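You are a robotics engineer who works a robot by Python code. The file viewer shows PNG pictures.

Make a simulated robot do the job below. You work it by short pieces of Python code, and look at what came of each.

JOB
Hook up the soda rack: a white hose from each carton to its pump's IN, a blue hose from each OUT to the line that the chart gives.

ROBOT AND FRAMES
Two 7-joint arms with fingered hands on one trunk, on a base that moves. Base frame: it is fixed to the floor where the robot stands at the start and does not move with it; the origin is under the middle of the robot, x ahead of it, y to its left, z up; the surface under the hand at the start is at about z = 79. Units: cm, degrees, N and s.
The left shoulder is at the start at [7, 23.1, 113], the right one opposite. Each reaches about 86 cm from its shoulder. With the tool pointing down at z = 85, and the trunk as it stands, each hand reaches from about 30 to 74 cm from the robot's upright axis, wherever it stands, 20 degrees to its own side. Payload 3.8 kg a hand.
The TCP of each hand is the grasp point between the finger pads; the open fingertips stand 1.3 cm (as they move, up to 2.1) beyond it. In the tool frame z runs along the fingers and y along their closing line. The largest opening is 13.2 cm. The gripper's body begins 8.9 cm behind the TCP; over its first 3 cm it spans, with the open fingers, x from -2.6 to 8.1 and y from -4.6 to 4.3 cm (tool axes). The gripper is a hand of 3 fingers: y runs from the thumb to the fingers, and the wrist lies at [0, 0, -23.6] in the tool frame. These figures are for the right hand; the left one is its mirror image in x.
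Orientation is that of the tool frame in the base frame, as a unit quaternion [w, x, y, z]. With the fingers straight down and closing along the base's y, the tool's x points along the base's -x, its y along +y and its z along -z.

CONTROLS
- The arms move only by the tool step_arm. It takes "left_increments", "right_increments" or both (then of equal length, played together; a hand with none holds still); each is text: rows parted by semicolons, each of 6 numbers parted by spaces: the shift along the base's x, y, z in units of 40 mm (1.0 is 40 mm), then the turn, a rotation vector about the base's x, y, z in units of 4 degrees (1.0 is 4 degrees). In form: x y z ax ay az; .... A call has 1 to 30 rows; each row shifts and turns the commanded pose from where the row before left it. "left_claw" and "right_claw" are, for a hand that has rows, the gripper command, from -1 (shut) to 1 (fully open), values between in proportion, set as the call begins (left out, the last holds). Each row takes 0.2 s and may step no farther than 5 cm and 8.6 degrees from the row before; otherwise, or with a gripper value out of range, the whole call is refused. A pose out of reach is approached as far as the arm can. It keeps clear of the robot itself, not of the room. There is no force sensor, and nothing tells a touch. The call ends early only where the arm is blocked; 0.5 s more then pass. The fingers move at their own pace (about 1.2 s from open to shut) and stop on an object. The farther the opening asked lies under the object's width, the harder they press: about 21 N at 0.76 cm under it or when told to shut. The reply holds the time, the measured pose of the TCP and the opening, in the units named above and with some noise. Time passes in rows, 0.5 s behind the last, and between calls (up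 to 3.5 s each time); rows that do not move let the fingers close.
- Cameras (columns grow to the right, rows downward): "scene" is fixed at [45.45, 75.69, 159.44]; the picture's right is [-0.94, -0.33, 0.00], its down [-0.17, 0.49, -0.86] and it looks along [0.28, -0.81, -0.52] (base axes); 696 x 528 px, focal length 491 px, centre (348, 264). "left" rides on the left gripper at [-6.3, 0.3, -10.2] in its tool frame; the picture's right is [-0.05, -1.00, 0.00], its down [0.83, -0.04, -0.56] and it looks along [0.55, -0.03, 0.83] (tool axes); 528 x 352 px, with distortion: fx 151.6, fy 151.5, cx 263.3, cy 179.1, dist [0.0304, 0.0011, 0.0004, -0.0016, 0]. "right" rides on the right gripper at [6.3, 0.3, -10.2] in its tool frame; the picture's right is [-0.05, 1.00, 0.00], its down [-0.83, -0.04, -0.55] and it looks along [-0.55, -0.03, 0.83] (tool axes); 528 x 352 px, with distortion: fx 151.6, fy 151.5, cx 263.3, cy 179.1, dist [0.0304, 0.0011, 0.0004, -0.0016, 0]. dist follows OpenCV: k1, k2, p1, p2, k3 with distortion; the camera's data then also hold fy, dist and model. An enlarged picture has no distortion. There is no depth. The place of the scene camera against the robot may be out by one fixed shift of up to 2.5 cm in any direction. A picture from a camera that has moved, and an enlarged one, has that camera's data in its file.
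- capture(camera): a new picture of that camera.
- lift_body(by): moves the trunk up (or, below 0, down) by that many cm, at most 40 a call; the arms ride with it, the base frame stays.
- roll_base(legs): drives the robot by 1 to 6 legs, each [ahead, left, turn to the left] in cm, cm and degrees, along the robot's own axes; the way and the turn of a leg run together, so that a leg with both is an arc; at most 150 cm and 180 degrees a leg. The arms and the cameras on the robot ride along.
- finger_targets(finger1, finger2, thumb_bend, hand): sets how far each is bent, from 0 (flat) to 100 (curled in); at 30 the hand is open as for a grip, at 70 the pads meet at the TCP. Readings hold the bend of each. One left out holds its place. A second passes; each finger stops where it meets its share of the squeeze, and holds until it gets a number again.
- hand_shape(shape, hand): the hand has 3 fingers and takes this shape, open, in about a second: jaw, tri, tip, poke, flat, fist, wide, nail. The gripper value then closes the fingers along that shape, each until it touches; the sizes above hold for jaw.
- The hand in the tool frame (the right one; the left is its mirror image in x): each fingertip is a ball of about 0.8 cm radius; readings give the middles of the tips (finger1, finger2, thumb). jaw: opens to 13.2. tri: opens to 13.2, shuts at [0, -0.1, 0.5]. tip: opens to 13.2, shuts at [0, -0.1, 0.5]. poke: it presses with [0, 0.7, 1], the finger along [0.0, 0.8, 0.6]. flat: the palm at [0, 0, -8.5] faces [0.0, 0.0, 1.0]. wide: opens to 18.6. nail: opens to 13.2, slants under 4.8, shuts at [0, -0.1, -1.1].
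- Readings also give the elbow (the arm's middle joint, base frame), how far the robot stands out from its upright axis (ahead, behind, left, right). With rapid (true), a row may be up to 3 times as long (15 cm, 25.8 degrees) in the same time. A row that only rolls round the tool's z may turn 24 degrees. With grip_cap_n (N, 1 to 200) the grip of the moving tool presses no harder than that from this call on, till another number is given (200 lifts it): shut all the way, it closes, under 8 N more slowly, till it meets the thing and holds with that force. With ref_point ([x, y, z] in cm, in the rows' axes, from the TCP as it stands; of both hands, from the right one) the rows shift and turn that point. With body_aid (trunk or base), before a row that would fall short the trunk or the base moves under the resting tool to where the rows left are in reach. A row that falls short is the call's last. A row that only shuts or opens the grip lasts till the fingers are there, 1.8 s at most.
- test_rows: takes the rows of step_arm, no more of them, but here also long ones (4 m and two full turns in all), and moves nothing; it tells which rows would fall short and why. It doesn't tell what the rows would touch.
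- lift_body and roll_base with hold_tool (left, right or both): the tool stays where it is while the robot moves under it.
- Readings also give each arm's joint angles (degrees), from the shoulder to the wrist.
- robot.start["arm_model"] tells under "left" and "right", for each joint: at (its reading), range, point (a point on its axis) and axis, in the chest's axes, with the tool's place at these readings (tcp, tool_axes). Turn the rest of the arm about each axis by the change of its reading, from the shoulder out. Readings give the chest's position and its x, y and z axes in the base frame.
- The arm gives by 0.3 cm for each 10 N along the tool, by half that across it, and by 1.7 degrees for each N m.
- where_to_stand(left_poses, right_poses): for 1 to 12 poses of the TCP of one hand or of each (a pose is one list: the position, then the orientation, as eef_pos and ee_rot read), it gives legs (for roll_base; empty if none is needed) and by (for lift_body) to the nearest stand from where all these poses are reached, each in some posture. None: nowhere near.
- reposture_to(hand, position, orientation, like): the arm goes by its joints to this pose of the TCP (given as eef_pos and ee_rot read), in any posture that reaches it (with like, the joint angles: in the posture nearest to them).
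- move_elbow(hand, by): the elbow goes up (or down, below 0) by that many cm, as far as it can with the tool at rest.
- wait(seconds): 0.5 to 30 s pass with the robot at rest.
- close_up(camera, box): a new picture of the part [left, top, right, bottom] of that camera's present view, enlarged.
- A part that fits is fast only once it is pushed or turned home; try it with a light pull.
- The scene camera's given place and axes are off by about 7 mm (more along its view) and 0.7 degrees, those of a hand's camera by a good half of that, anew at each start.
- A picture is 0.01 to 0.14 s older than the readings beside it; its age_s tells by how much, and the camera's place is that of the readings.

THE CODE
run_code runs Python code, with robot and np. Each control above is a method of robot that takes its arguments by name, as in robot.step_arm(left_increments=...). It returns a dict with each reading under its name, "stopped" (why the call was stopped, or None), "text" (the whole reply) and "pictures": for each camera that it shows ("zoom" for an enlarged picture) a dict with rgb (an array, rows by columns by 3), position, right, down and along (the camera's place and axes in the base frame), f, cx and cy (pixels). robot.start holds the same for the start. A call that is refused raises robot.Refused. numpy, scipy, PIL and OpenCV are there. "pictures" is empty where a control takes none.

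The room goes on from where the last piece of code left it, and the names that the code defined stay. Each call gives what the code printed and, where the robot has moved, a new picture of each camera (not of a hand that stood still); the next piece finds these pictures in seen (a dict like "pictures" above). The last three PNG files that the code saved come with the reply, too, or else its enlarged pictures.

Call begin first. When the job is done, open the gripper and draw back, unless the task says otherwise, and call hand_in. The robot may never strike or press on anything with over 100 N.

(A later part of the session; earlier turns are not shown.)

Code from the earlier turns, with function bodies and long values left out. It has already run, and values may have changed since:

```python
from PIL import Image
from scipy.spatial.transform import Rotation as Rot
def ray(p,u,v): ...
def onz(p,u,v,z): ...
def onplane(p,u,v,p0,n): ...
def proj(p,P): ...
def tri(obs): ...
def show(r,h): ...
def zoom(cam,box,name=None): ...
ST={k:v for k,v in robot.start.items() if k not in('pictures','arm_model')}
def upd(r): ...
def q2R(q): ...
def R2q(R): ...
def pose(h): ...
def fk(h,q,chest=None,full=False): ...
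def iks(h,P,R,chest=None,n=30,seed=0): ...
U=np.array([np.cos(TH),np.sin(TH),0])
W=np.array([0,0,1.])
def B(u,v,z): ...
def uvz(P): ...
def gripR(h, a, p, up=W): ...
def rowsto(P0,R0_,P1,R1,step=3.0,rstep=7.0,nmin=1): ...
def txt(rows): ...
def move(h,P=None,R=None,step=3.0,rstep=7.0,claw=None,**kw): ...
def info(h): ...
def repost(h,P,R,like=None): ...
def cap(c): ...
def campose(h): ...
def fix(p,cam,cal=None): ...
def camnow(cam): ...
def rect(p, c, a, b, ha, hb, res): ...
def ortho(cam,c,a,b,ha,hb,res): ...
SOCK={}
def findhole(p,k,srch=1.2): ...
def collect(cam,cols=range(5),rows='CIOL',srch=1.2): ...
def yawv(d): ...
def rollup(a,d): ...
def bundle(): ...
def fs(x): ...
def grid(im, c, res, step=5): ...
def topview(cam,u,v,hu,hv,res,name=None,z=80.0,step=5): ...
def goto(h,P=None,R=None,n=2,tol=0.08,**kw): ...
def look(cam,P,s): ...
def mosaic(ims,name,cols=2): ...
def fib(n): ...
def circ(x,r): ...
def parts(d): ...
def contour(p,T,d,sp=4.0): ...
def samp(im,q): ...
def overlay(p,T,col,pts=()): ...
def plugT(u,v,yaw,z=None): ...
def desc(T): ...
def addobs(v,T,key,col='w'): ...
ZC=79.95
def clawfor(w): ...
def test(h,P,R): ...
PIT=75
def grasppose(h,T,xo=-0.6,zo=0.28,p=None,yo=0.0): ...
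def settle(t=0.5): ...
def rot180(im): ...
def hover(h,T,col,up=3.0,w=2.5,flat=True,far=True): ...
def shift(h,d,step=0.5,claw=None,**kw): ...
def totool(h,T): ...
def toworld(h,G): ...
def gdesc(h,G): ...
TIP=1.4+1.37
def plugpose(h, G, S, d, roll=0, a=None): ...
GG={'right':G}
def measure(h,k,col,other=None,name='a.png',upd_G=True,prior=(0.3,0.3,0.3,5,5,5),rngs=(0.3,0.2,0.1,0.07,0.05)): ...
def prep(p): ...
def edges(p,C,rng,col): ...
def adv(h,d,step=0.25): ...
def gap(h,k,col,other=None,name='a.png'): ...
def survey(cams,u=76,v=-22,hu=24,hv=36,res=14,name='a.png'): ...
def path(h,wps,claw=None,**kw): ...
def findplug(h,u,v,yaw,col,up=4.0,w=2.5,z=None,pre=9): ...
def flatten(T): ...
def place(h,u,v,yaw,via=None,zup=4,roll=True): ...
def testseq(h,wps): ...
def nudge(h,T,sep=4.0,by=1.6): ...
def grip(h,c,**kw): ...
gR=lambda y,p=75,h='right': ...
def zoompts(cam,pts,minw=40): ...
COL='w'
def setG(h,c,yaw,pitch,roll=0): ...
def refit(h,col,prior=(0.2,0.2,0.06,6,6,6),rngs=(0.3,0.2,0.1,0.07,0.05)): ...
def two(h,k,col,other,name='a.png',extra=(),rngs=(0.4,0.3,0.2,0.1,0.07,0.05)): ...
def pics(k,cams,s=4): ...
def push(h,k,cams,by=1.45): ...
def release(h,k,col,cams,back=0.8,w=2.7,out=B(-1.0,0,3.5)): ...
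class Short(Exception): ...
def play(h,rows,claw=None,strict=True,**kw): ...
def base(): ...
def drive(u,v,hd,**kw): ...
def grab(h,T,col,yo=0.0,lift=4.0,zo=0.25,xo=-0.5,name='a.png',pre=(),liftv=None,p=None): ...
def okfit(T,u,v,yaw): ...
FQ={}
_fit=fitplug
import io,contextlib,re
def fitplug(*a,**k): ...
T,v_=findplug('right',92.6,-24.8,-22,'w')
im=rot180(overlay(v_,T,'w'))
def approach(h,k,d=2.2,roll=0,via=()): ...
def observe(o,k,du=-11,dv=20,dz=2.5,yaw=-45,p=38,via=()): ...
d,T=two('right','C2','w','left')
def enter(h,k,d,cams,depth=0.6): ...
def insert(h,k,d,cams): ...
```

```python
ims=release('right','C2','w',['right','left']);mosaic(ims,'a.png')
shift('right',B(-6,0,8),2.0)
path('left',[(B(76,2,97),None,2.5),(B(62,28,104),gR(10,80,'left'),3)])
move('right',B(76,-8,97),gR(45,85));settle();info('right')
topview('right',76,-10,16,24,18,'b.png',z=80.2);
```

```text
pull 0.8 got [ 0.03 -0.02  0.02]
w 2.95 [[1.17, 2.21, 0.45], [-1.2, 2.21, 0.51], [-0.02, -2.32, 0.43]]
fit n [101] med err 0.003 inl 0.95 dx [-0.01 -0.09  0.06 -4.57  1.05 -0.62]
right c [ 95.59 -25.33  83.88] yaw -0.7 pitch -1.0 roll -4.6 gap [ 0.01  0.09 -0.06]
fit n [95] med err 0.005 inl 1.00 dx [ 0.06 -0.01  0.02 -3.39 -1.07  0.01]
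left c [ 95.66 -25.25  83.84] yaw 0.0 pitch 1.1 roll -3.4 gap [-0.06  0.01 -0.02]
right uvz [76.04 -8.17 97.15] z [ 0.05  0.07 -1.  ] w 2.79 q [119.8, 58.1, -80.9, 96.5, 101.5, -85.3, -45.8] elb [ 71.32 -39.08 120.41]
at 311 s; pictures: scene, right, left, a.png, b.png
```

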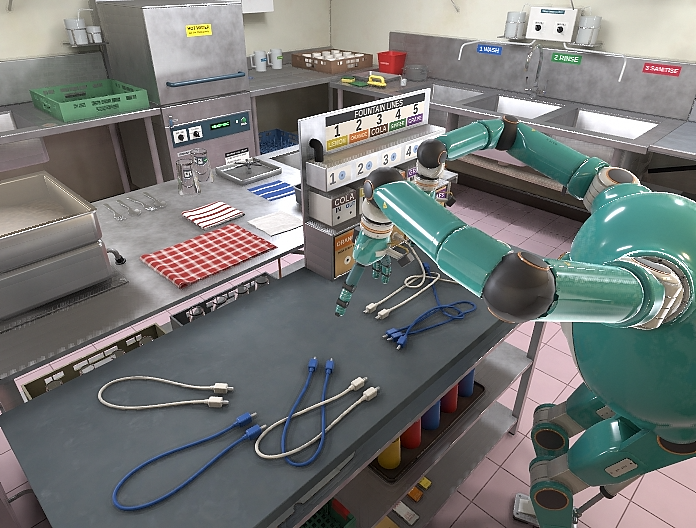

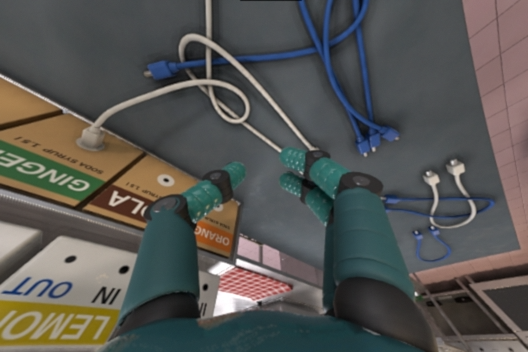

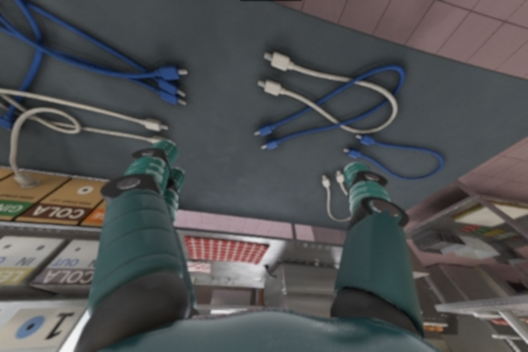

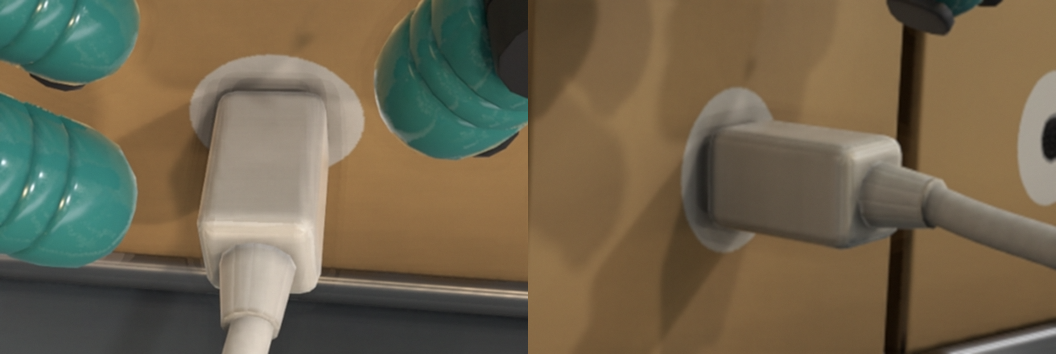

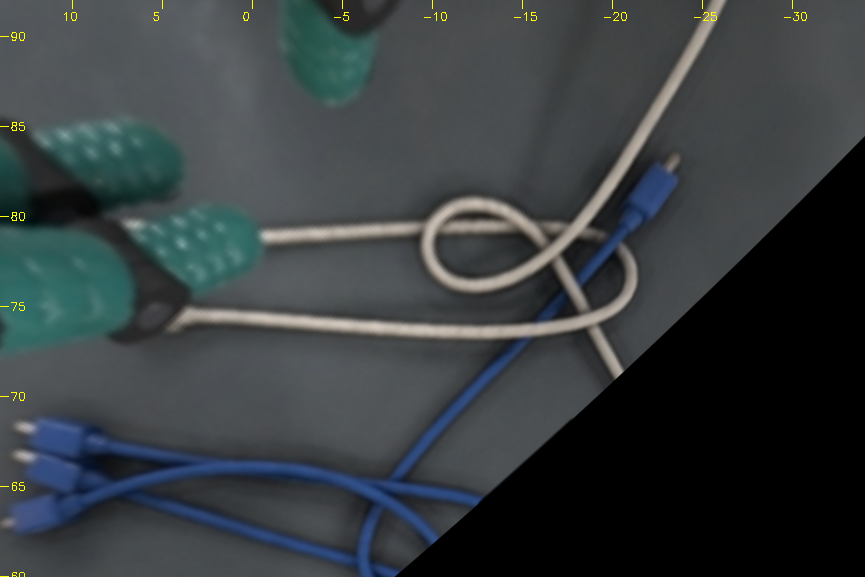

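```python
def pick(h,u,v,yaw,col,yo=0.0,nud=False,pre=9,**kw):
    global COL,T,v_
    COL=col
    T,v_=findplug(h,u,v,yaw,col,pre=pre);im=rot180(overlay(v_,T,col));mosaic([im],'a.png')
    if not okfit(T,0,0,0): print('FIT BAD');return False
    if nud:
        T,v_=nudge(h,flatten(T));im=rot180(overlay(v_,T,col))
    grab(h,flatten(T),col,yo=yo,pre=[im],**kw);return 0.8<ST[h+'_gripper_width']<1.7
pick('right',74.5,6.2,86,'w',yo=0.12)
```

```text
right uvz [74.6   5.49 84.71] z [ 0.02  0.26 -0.97] w 2.46 q [109.4, 39.1, -82.0, 81.7, 91.1, -66.9, -84.8] elb [ 71.57 -30.3  111.74]
fit n [124] med err 0.002 inl 1.00 dx [-0.22 -0.06 -0.01  0.3   0.91  3.08]
c [74.55  5.97 79.94] yaw 89.1 pitch -0.9 roll 0.3
w 1.3 [[1.23, 1.42, 0.52], [-1.13, 1.33, 0.53], [0.04, -1.49, 0.43]]
fit n [71] med err 0.005 inl 0.99 dx [-0.45 -0.2  -0.17 -0.46  2.95  6.41]
w 1.22 grip c [ 0.29 -0.14 -0.44] yaw -1.0 pitch -0.1 roll -0.4
at 321 s; pictures: scene, right, a.png
```

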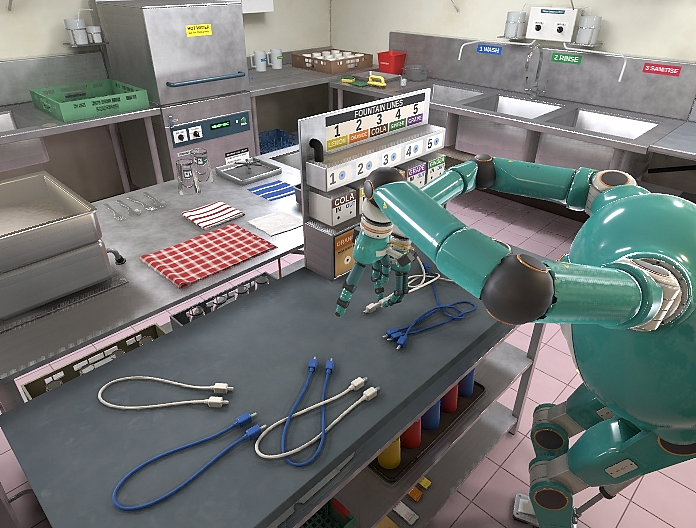

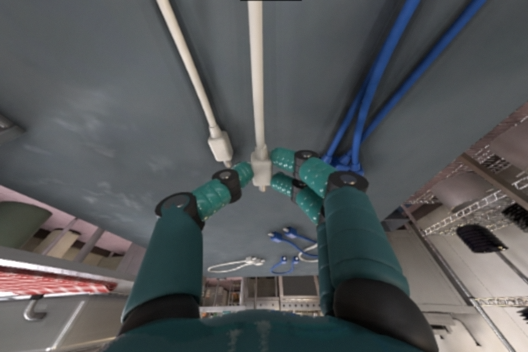

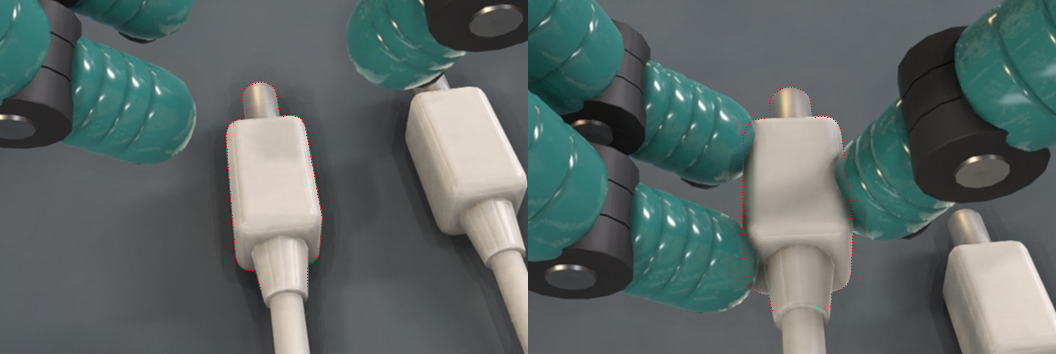

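```python
def regrab(h,col,xo=-0.65):
    T=toworld(h,GG[h]);a=T[1][:,0]
    shift(h,W*(ZC+0.1-T[0][2]),0.8);grip(h,clawfor(2.5));shift(h,W*2.5,0.8);settle(1.0)
    T=flatten(T);T=(T[0]+W*(ZC-T[0][2]),T[1]);v_=look(h,T[0],5.5)
    T=fitplug([v_],T,col,flat=ZC,rngs=(0.9,0.7,0.5,0.4,0.3,0.2,0.1,0.07,0.05));print(desc(T));im=rot180(overlay(v_,T,col));mosaic([im],'a.png')
    if okfit(T,0,0,0): grab(h,flatten(T),col,yo=0.08,pre=[im],xo=xo)
grab.__defaults__=(0.0,4.0,0.25,-0.65,'a.png',(),None,None)
regrab('right','w')
```

```text
w 2.37 [[1.16, 1.95, 0.46], [-1.15, 2.15, 0.6], [0.01, -2.11, 0.41]]
fit n [115] med err 0.003 inl 1.00 dx [-0.05  0.   -0.04 -0.21  1.6   1.06]
c [74.61  5.88 79.91] yaw 88.7 pitch -1.6 roll -0.2
w 1.08 [[1.25, 1.35, 0.48], [-1.2, 1.36, 0.67], [0.02, -1.3, 0.44]]
fit n [64] med err 0.006 inl 0.98 dx [ 0.02  0.11 -0.12 -1.61  2.8   0.37]
w 1.0 grip c [ 0.94  0.1  -0.37] yaw -7.1 pitch 0.1 roll -1.4
at 332 s; pictures: scene, right, a.png
```

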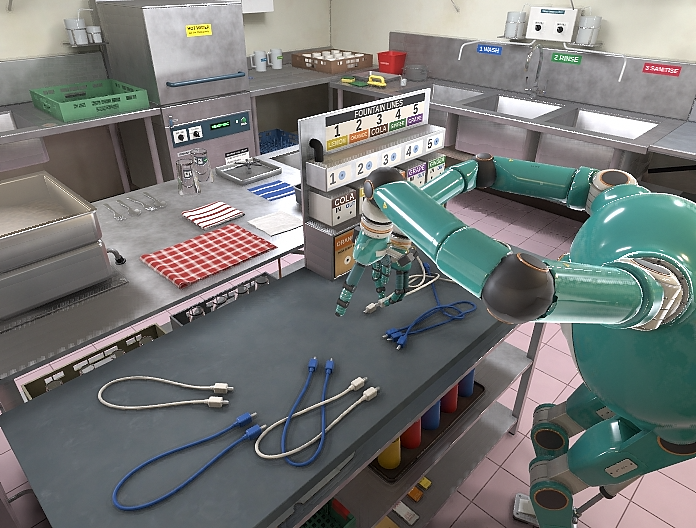

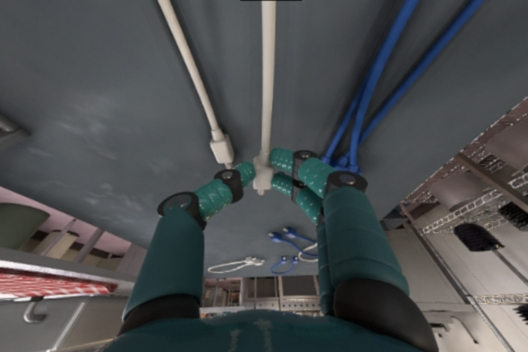

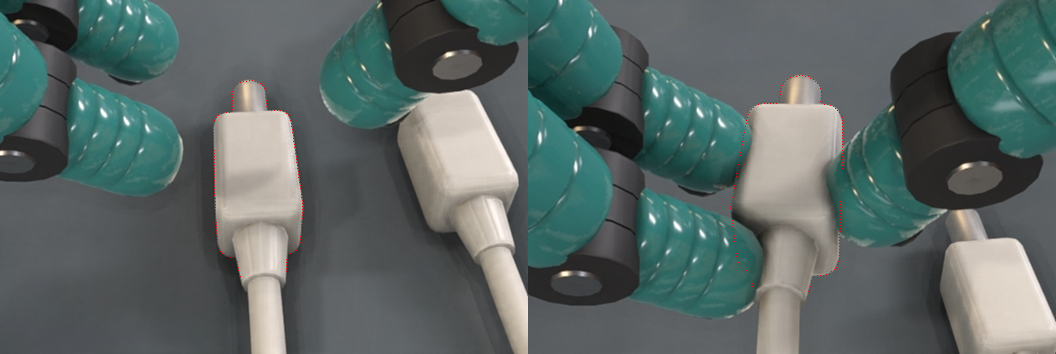

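```python
grab.__defaults__=(0.0,4.0,0.25,-0.6,'a.png',(),None,None)
approach('right','C3',via=[(B(73,-4,96),gR(70),2.5),(B(77,-24,98),gR(30),2.5),(B(85,-36,89),gR(5),2)]);observe('left','C3',dz=4)
d,T=two('right','C3','w','left')
```

```text
right uvz [ 90.99 -36.57  84.6 ] z [ 0.26  0.04 -0.96] w 0.99 q [96.4, 91.1, -87.0, 98.5, 86.1, -60.8, -39.6] elb [ 65.41 -57.9  116.48]
left uvz [ 85.73 -16.41  87.83] z [ 0.56 -0.55 -0.61] w 13.19 q [105.2, 23.6, -81.8, 72.2, 83.5, -27.9, -86.4] elb [ 50.16  15.86 107.79]
right hole [-0.   -0.07 -0.03]
left hole [ 0.   -0.06 -0.1 ]
fit n [52] med err 0.005 inl 0.98 dx [-0.11 -0.06 -0.01 -1.75 -1.72 -0.93]
mono [ 2.32 -0.06 -0.09]
fit n [51, 73] med err 0.006 inl 0.96 dx [ 0.02  0.02 -0.05  0.87 -1.47 -0.51]
grip c [ 0.85  0.06 -0.43] yaw -8.4 pitch 3.3 roll -2.3 | world c [ 91.96 -36.39  83.73] yaw -1.3 pitch 3.6 roll -2.0
hole-tip [ 2.3  -0.05 -0.11]
at 345 s; pictures: scene, right, left, a.png
```

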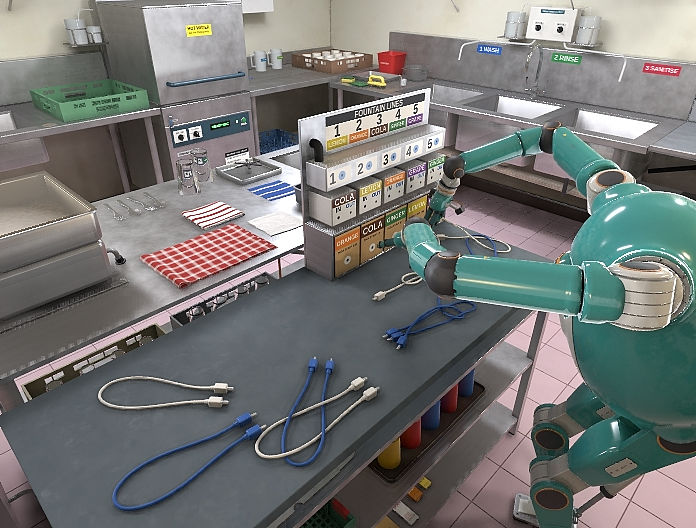

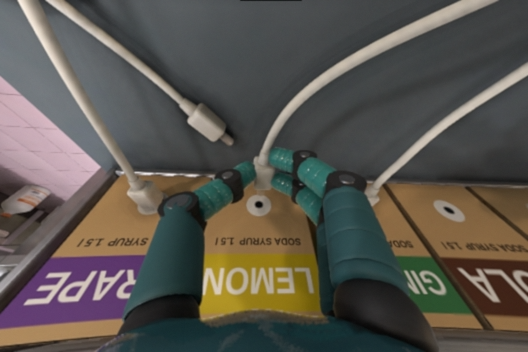

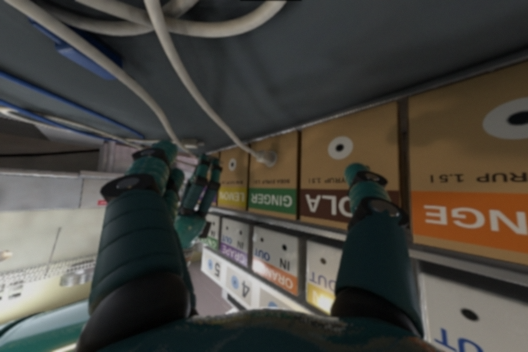

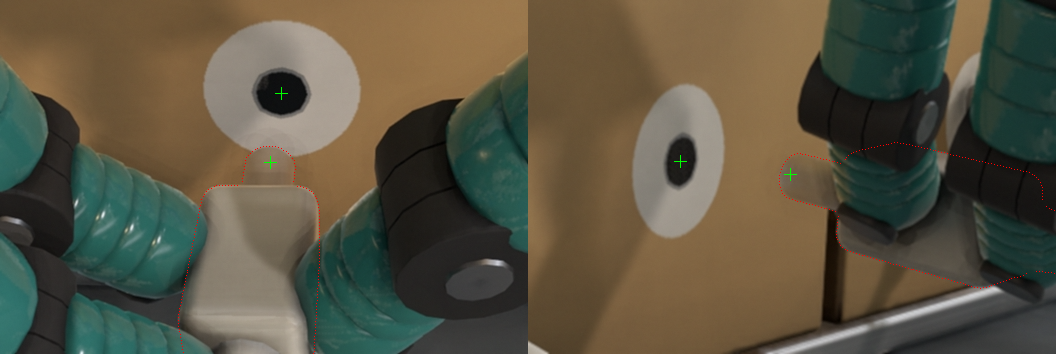

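```python
def level(h,T,d):
    ax=T[1][:,0];cr=np.cross(ax,U);ang=np.degrees(np.arcsin(np.linalg.norm(cr)))
    if ang<2.2: return False
    Rr=Rot.from_rotvec(cr);P,R=pose(h);tip=T[0]+ax*TIP
    move(h,tip+Rr.apply(P-tip)+d-U*(d@U),Rr.as_matrix()@R,rstep=2);settle();return True
if level('right',T,d): d,T=two('right','C3','w','left',name='b.png')
if FQ['inl']>0.8 and np.linalg.norm(uvz(d)[1:])<0.4: insert('right','C3',d,['right','left'])
```

```text
right hole [0.   0.02 0.12]
left hole [ 0.   -0.05 -0.11]
fit n [54] med err 0.007 inl 0.81 dx [ 0.19  0.05  0.   -0.41  0.44  0.75]
mono [ 2.   -0.04  0.18]
fit n [44, 68] med err 0.019 inl 0.65 dx [-0.24  0.22 -0.02 16.88 -6.67 -5.08]
grip c [ 0.84  0.33 -0.45] yaw -13.4 pitch 8.9 roll 14.8 | world c [ 92.   -36.21  83.78] yaw -4.8 pitch 5.2 roll 14.6
hole-tip [ 2.27  0.03 -0.09]
at 346 s; pictures: scene, right, b.png
```

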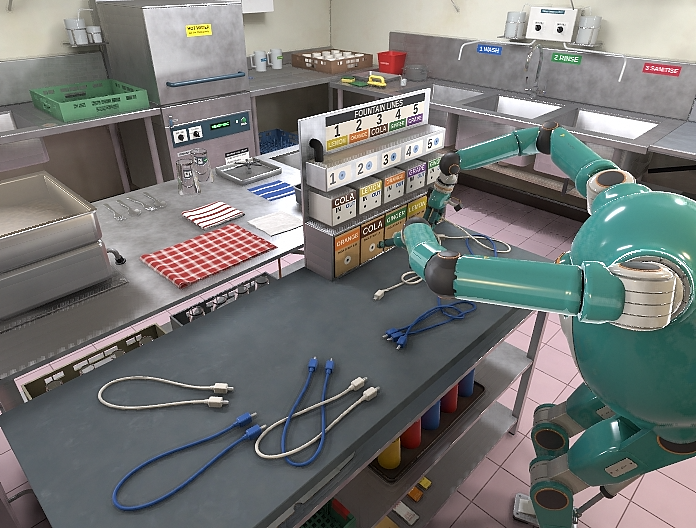

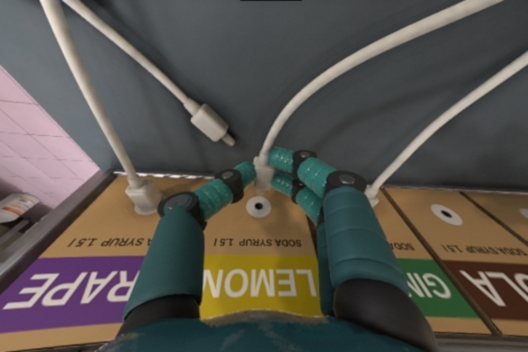

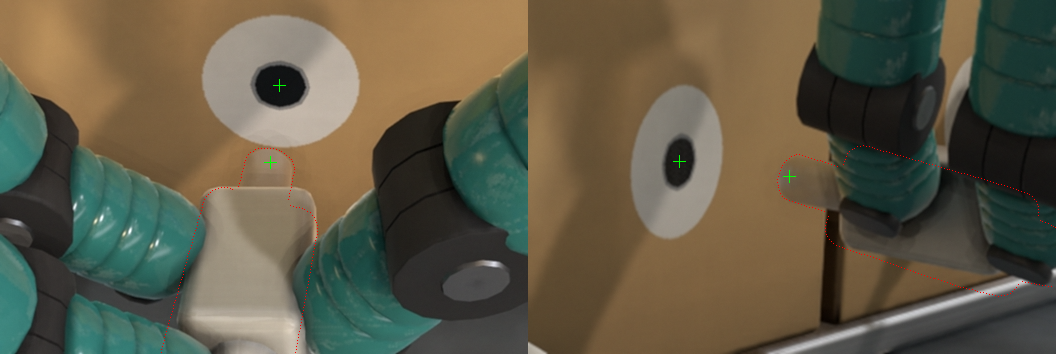

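```python
def quiet(f,*a,**k):
    with contextlib.redirect_stdout(io.StringIO()): return f(*a,**k)
def two(h,k,col,other,name='a.png',extra=()):
    T=toworld(h,GG[h]);S=SOCK[k];mid=(T[0]+S)/2
    v=look(h,mid,max(4.0,np.linalg.norm(T[0]-S)*0.6+1.2));vs=[v]
    if other: vs.append(look(other,mid,4.5 if other!='scene' else 7))
    FQ['holes']=0
    for p in vs:
        f=findhole(p,k,0.6);print(p['cam'],'hole',None if f is None else uvz(f[1]-S),end='; ');FQ['holes']+=f is not None
        if p is v: Sx=S if f is None else f[1]
        elif f is not None: p['position']=p['position']+(Sx-f[1])
    T1=quiet(fitplug,vs[:1],T,col,rngs=(0.35,0.25,0.15,0.1,0.07,0.05),prior=(0.2,0.2,0.04,2,2,3));print('mono',uvz(Sx-T1[0]-T1[1][:,0]*TIP),FQ['inl'],FQ['n'])
    T=T1
    if other:
        rd=T1[0]-v['position'];rd/=np.linalg.norm(rd);c=[]
        for s in (0,-0.2,0.2,-0.4):
            Ti=quiet(fitplug,vs,(T1[0]+rd*s,T1[1]),col,rngs=(0.15,0.1,0.07,0.05),prior=(0.4,0.4,0.3,2,3,3));c.append((FQ['inl']*FQ['n'],FQ['inl'],FQ['n'],Ti))
            print('  ',s,FQ['inl'],FQ['n'],uvz(Sx-Ti[0]-Ti[1][:,0]*TIP))
        _,FQ['inl'],FQ['n'],T=max(c,key=lambda x:x[0])
    GG[h]=totool(h,T);tip=T[0]+T[1][:,0]*TIP
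    print('grip',gdesc(h,GG[h]),'| world',desc(T));print('hole-tip',uvz(Sx-tip))
    ims=[overlay(p,T,col,[Sx,tip]) for p in vs]
    global LAST;LAST=[rot180(i) if p['cam']!='scene' else i for i,p in zip(ims,vs)]+list(extra);mosaic(LAST,name)
    return Sx-tip,T
setG('right',(0.85,0.06,-0.43),-8.4,3.3,-2.3)
d,T=two('right','C3','w','left',name='b.png')
if FQ['inl']>0.85 and np.linalg.norm(uvz(d)[1:])<0.4: insert('right','C3',d,['right','left'])
```

```text
right hole [0.   0.02 0.11]; left hole [-0.   -0.05 -0.11]; mono [ 2.01 -0.03  0.17] 0.9 52
   0 0.81 83 [ 2.03 -0.02  0.12]
   -0.2 0.91 128 [ 2.26 -0.   -0.06]
   0.2 0.74 91 [ 1.9  -0.02  0.11]
   -0.4 0.9 128 [ 2.26 -0.   -0.06]
grip c [ 0.78  0.13 -0.23] yaw -8.4 pitch 3.5 roll -2.4 | world c [ 91.99 -36.42  84.  ] yaw 0.1 pitch -0.2 roll -2.2
hole-tip [ 2.26 -0.   -0.06]
asked [ 2.86 -0.   -0.06] got [ 2.56 -0.01 -0.08]
push 1.45 got [ 1.22 -0.03  0.12]
at 352 s; pictures: scene, right, b.png, a.png
```

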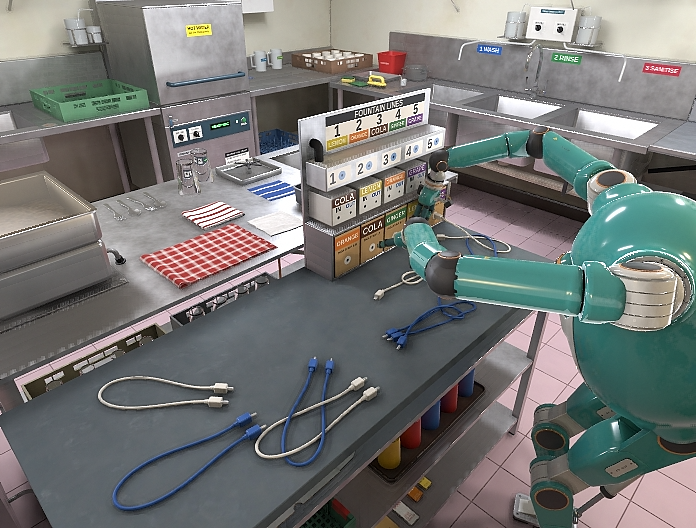

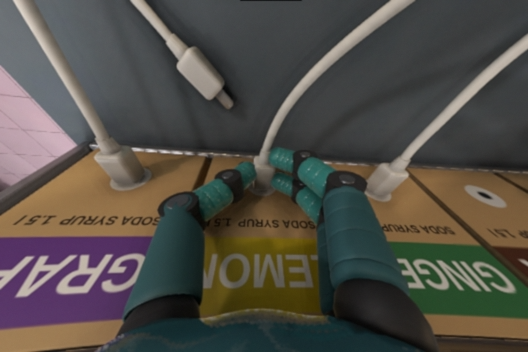

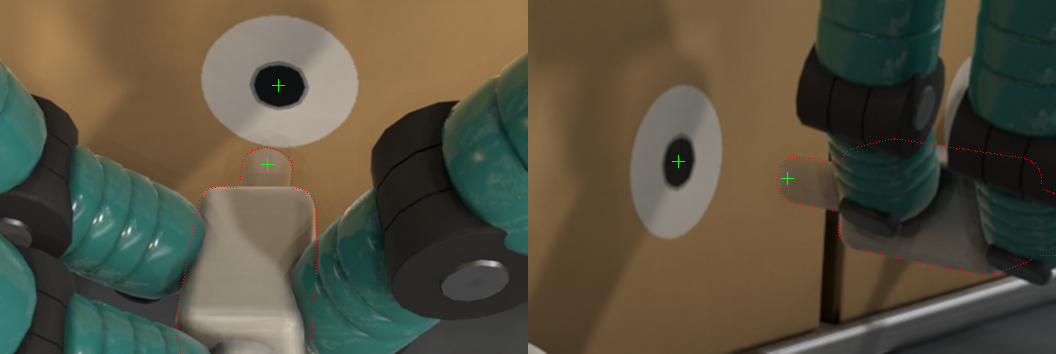

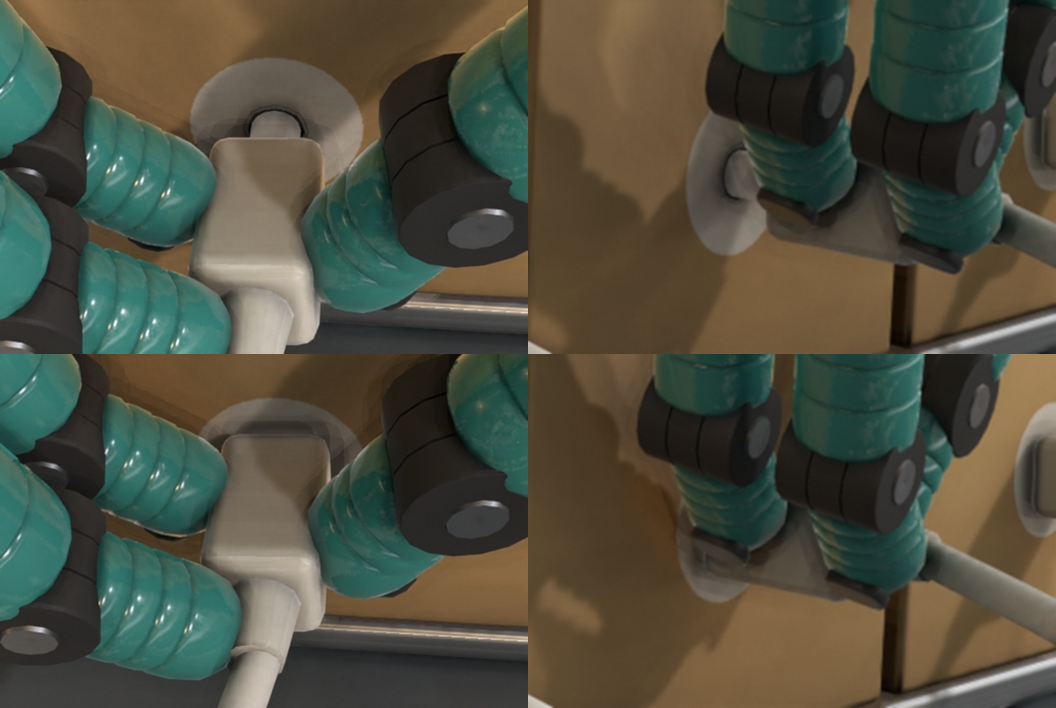

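```python
ims=release('right','C3','w',['right','left']);mosaic(ims,'a.png')
def park(hd=None):
    u,v,h0=base();f=yawv(h0);l=yawv(h0+90);o=B(u,v,0)
    for h,s in (('left',1),('right',-1)):
        P,R=pose(h);wp=[]
        if uvz(P)[0]>78: wp.append((B(78,uvz(P)[1],max(P[2]+5,99)),None,2.5))
        wp.append((o+f*44+l*s*24+W*105,gR(h0,85,h),3.5));path(h,wp)
shift('right',B(-5,0,5),2.0);park()
drive(23,40,0)
move('right',B(66,34,96),gR(-70,85));settle();info('right')
topview('right',68,38,16,22,18,'b.png',z=80.2);
```

```text
pull 0.8 got [-0.18 -0.03 -0.05]
w 2.77 [[1.19, 2.17, 0.48], [-1.22, 2.07, 0.45], [-0.09, -2.32, 0.35]]
fit n [101] med err 0.006 inl 0.98 dx [ 0.08 -0.07 -0.03 -3.3   5.58  0.57]
right c [ 95.7  -36.5   83.79] yaw 0.4 pitch -5.6 roll -3.3 gap [-0.08  0.07  0.03]
fit n [101] med err 0.004 inl 0.94 dx [ 0.38 -0.43 -0.13 -3.9  -0.22 -0.16]
left c [ 96.   -36.87  83.69] yaw -0.2 pitch 0.2 roll -3.9 gap [-0.38  0.43  0.13]
base [23.9 39.7  0.3]
right uvz [66.1  34.09 96.13] z [ 0.03 -0.08 -1.  ] w 2.71 q [123.3, 50.3, -79.4, 110.9, 103.6, -90.8, 67.2] elb [ 60.94   6.44 120.61]
at 375 s; pictures: scene, right, left, a.png, b.png
```

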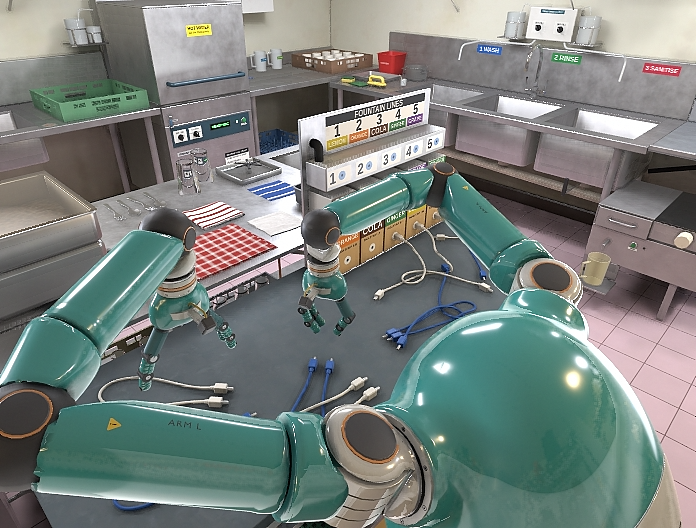

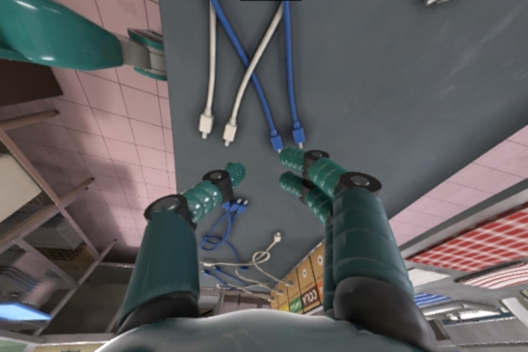

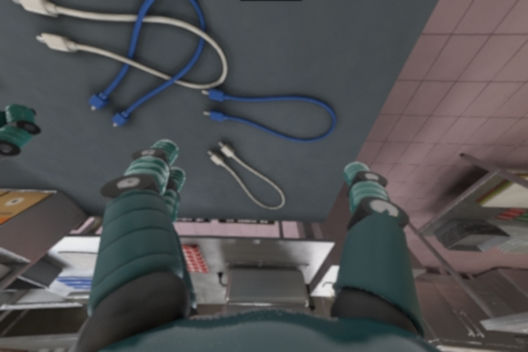

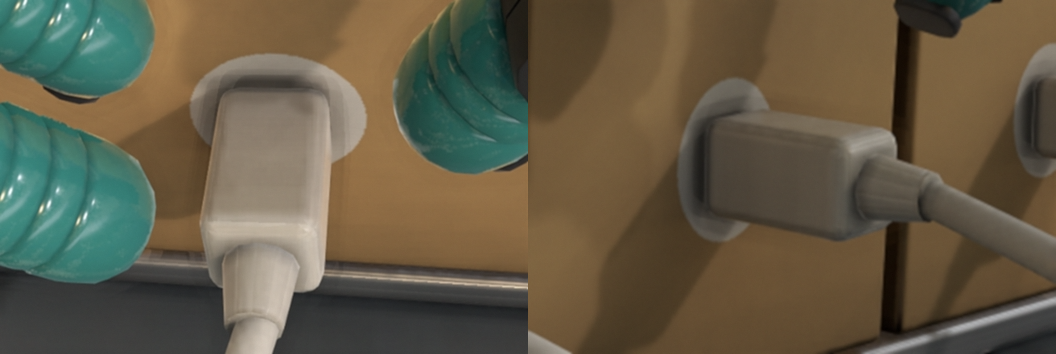

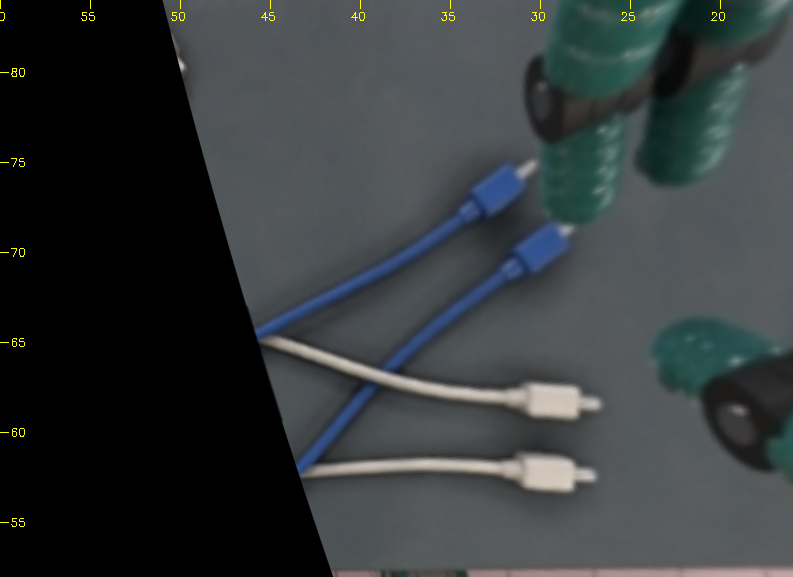

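```python
ok=pick('right',61.7,29.2,-93,'w',yo=0.12)
if ok:
    path('right',[(B(70,14,87),gR(-70),1.5),(B(76,2,88),gR(-50),1.5)]);settle(1.0)
    topview('left',68,32,18,32,14,'b.png',z=79.8)
```

```text
right uvz [61.78 29.93 84.46] z [-0.02 -0.25 -0.97] w 2.55 q [115.0, 46.5, -91.4, 118.3, 93.2, -87.5, 98.5] elb [ 62.39   6.86 116.08]
fit n [124] med err 0.004 inl 1.00 dx [-0.35  0.03  0.06 -0.    1.28 -1.08]
c [61.75 29.55 80.01] yaw -94.1 pitch -1.3 roll -0.0
w 1.36 [[1.11, 1.26, 0.57], [-1.22, 1.25, 0.48], [0.02, -1.49, 0.26]]
fit n [69] med err 0.004 inl 0.96 dx [-0.37 -0.07 -0.06 -1.18  3.59  7.26]
w 1.35 grip c [ 0.48 -0.02 -0.33] yaw -0.2 pitch -0.8 roll -1.1
at 389 s; pictures: scene, right, a.png, b.png
```

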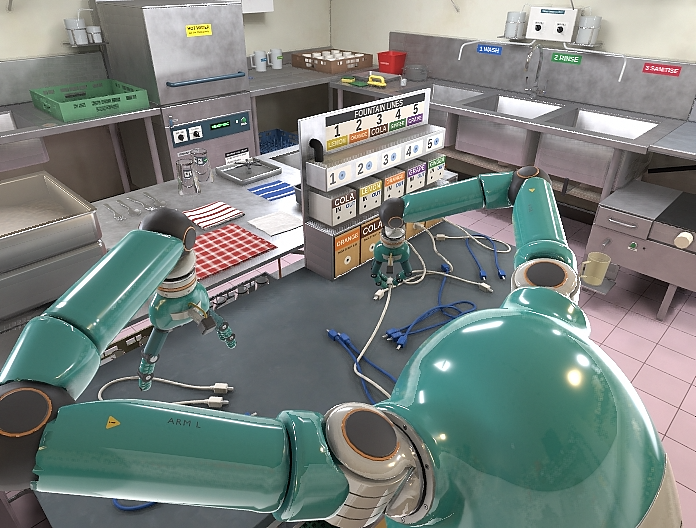

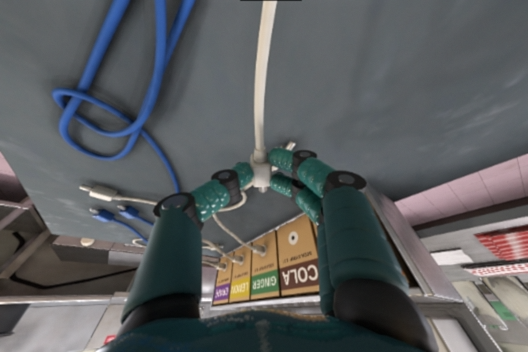

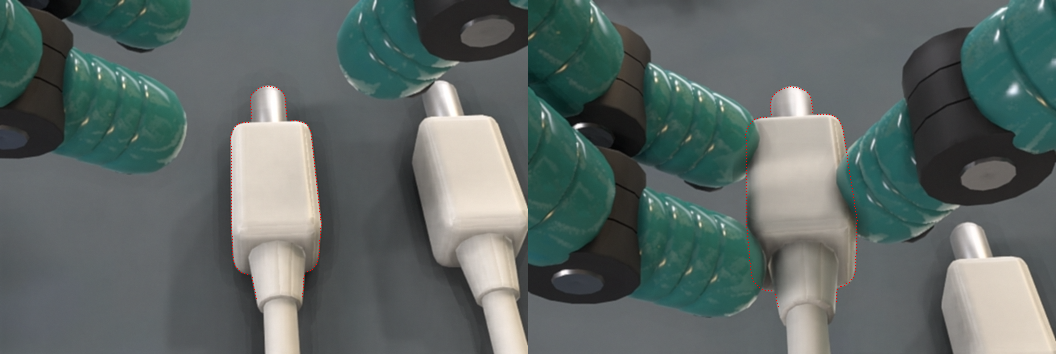

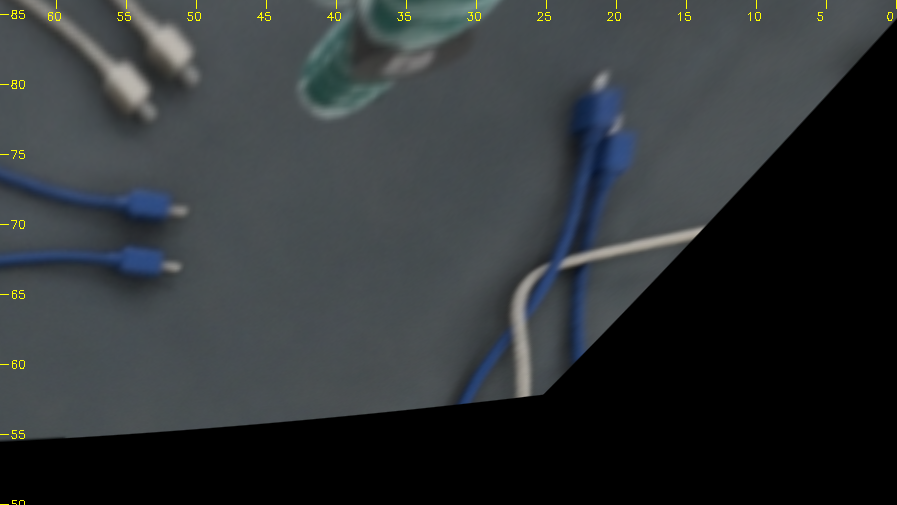

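```python
move('left',B(62,38,102),gR(-90,90,'left'));settle();info('left')
topview('left',62,22,22,22,16,'a.png',z=79.8);
```

```text
move err left [ 0.06 -0.23 -0.18] 0.3
left uvz [ 61.96  37.92 101.87] z [ 0. -0. -1.] w 13.19 q [128.9, 42.6, -72.2, 107.0, 111.4, -92.5, -86.1] elb [ 61.22  67.78 123.38]
at 393 s; pictures: scene, left, a.png
```

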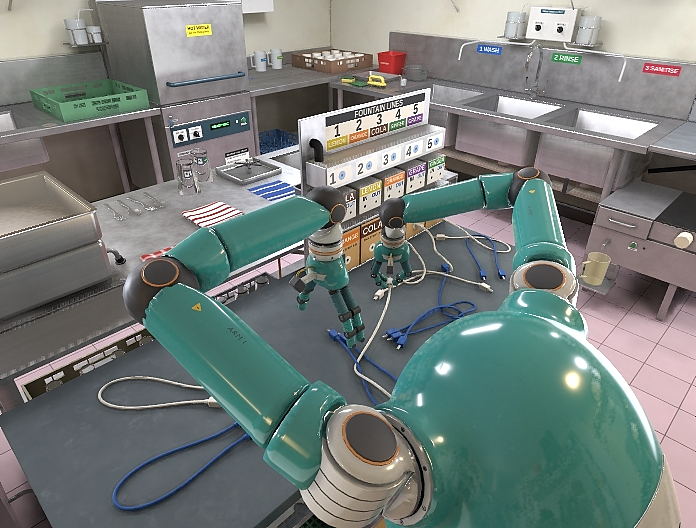

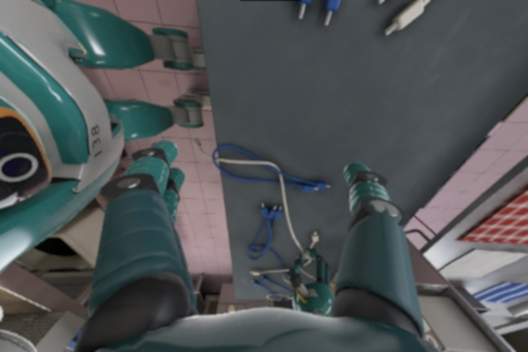

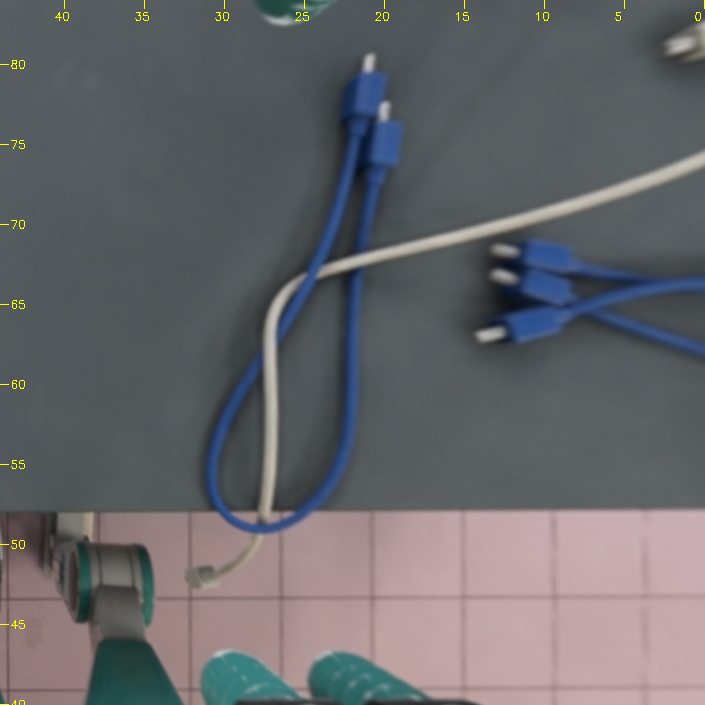

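```python
path('right',[(B(88,6,90),gR(-35),1.0),(B(92,14,98),gR(-20),1.0)]);settle(1.0)
topview('left',68,22,26,24,14,'a.png',z=79.8);
```

```text
at 400 s; pictures: scene, right, a.png
```

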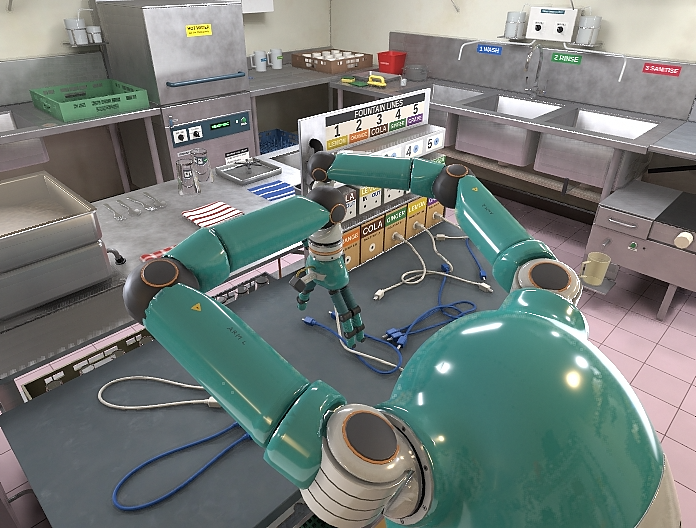

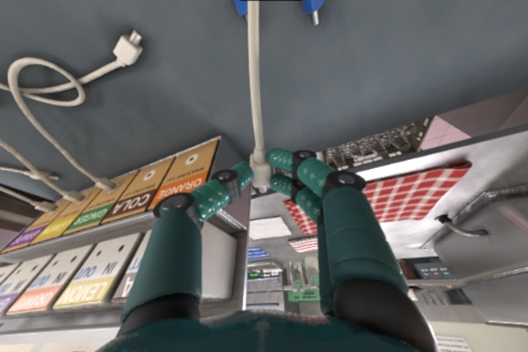

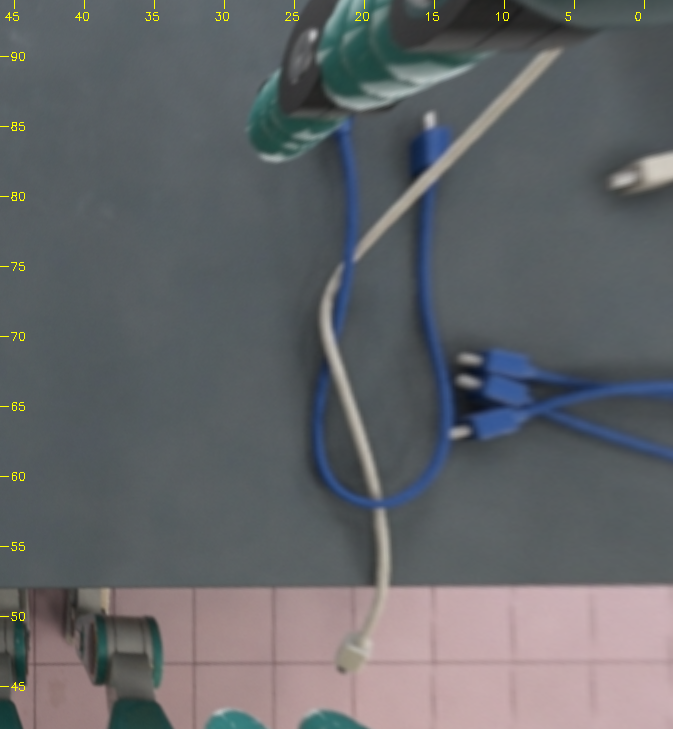

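```python
def tilt(h,yaw,up): # plug pointing 'up' degrees above the horizontal
    a=yawv(yaw)*np.cos(np.radians(up))+W*np.sin(np.radians(up));return gripR(h,a,PIT)
wp=[(B(95,22,108),tilt('right',-5,25),1.0),(B(92,24,122),tilt('right',0,45),1.0)]
print(testseq('right',[(a,b) for a,b,c in wp]+[(B(86,24,142),tilt('right',0,55))]))
path('right',wp);settle(1.0)
Image.fromarray(rot180(cap('left')['rgb'])).resize((792,528)).save('a.png')
```

```text
every row is in reach
at 407 s; pictures: scene, right, a.png
```

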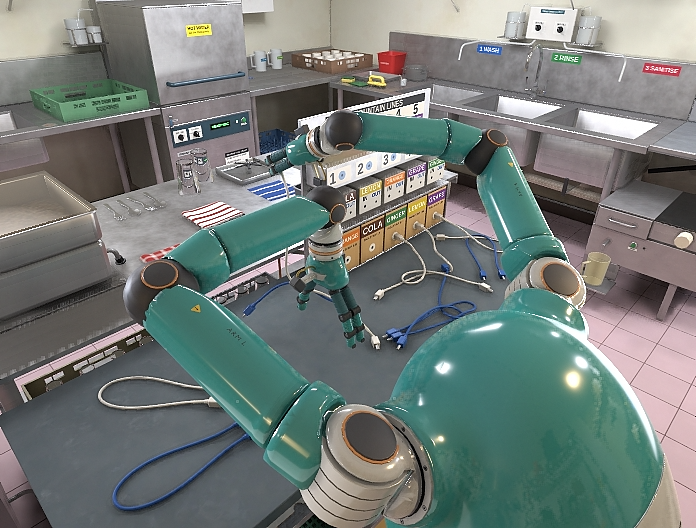

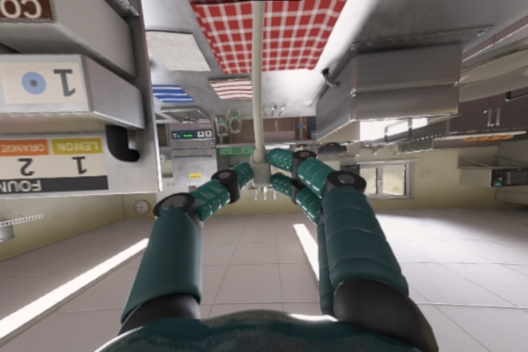

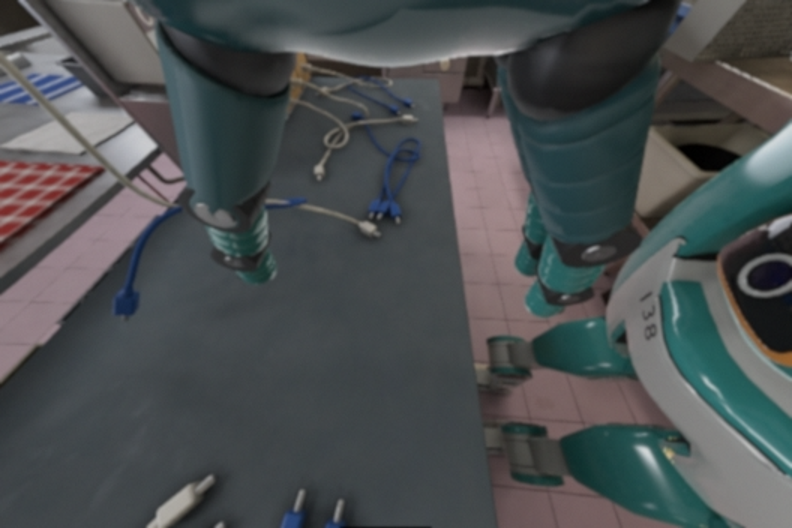

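```python
move('left',B(62,46,100),gR(-40,65,'left'));settle();info('left')
a=look('left',B(85,20,88),22);b=look('scene',B(85,20,88),25)
mosaic([rot180(a['rgb']),b['rgb']],'a.png')
```

```text
left uvz [ 62.27  46.04 100.11] z [ 0.32 -0.27 -0.91] w 13.19 q [121.3, 70.4, -70.5, 139.4, 91.1, -73.5, -30.3] elb [ 55.05  82.42 122.12]
at 409 s; pictures: scene, left, a.png
```

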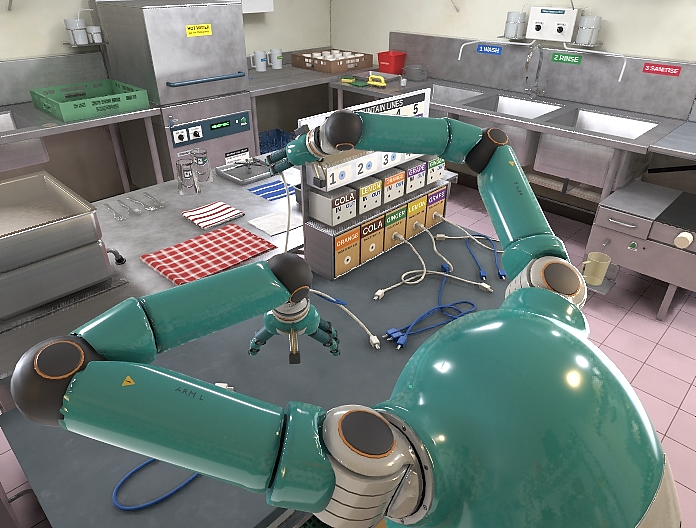

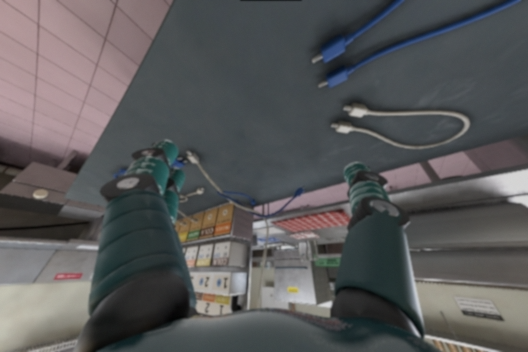

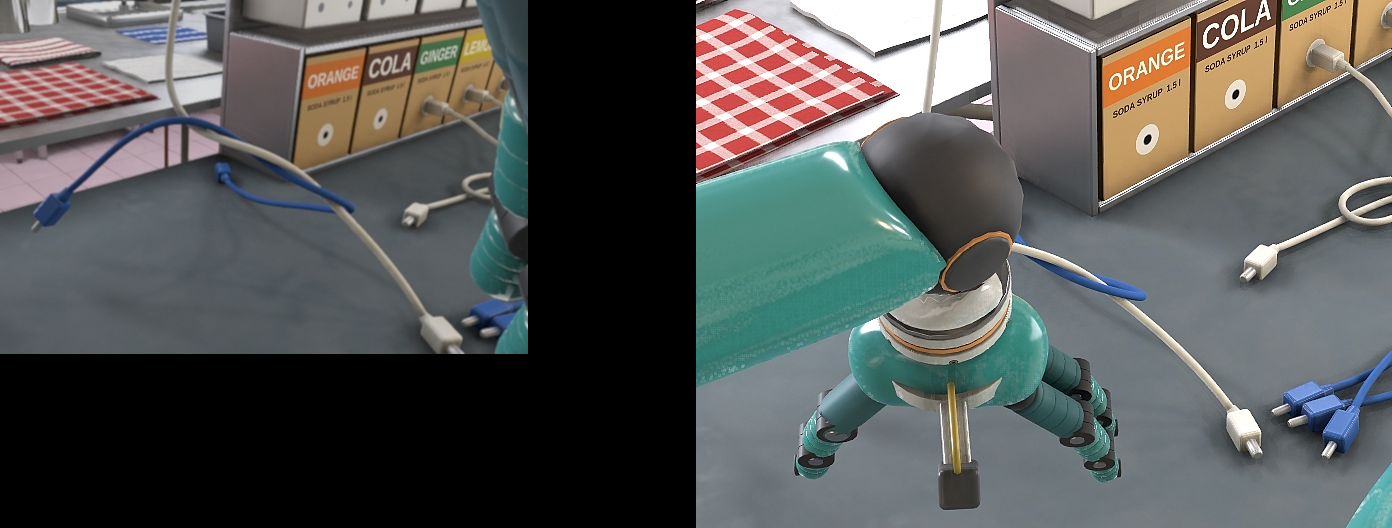

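```python
path('right',[(B(90,18,108),tilt('right',-15,25),1.0),(B(88,10,96),gR(-20),1.0)]);settle(1.0)
move('left',B(72,42,102),gR(-30,85,'left'));settle()
topview('left',84,22,26,24,14,'a.png',z=79.9);
```

```text
at 419 s; pictures: scene, right, left, a.png
```

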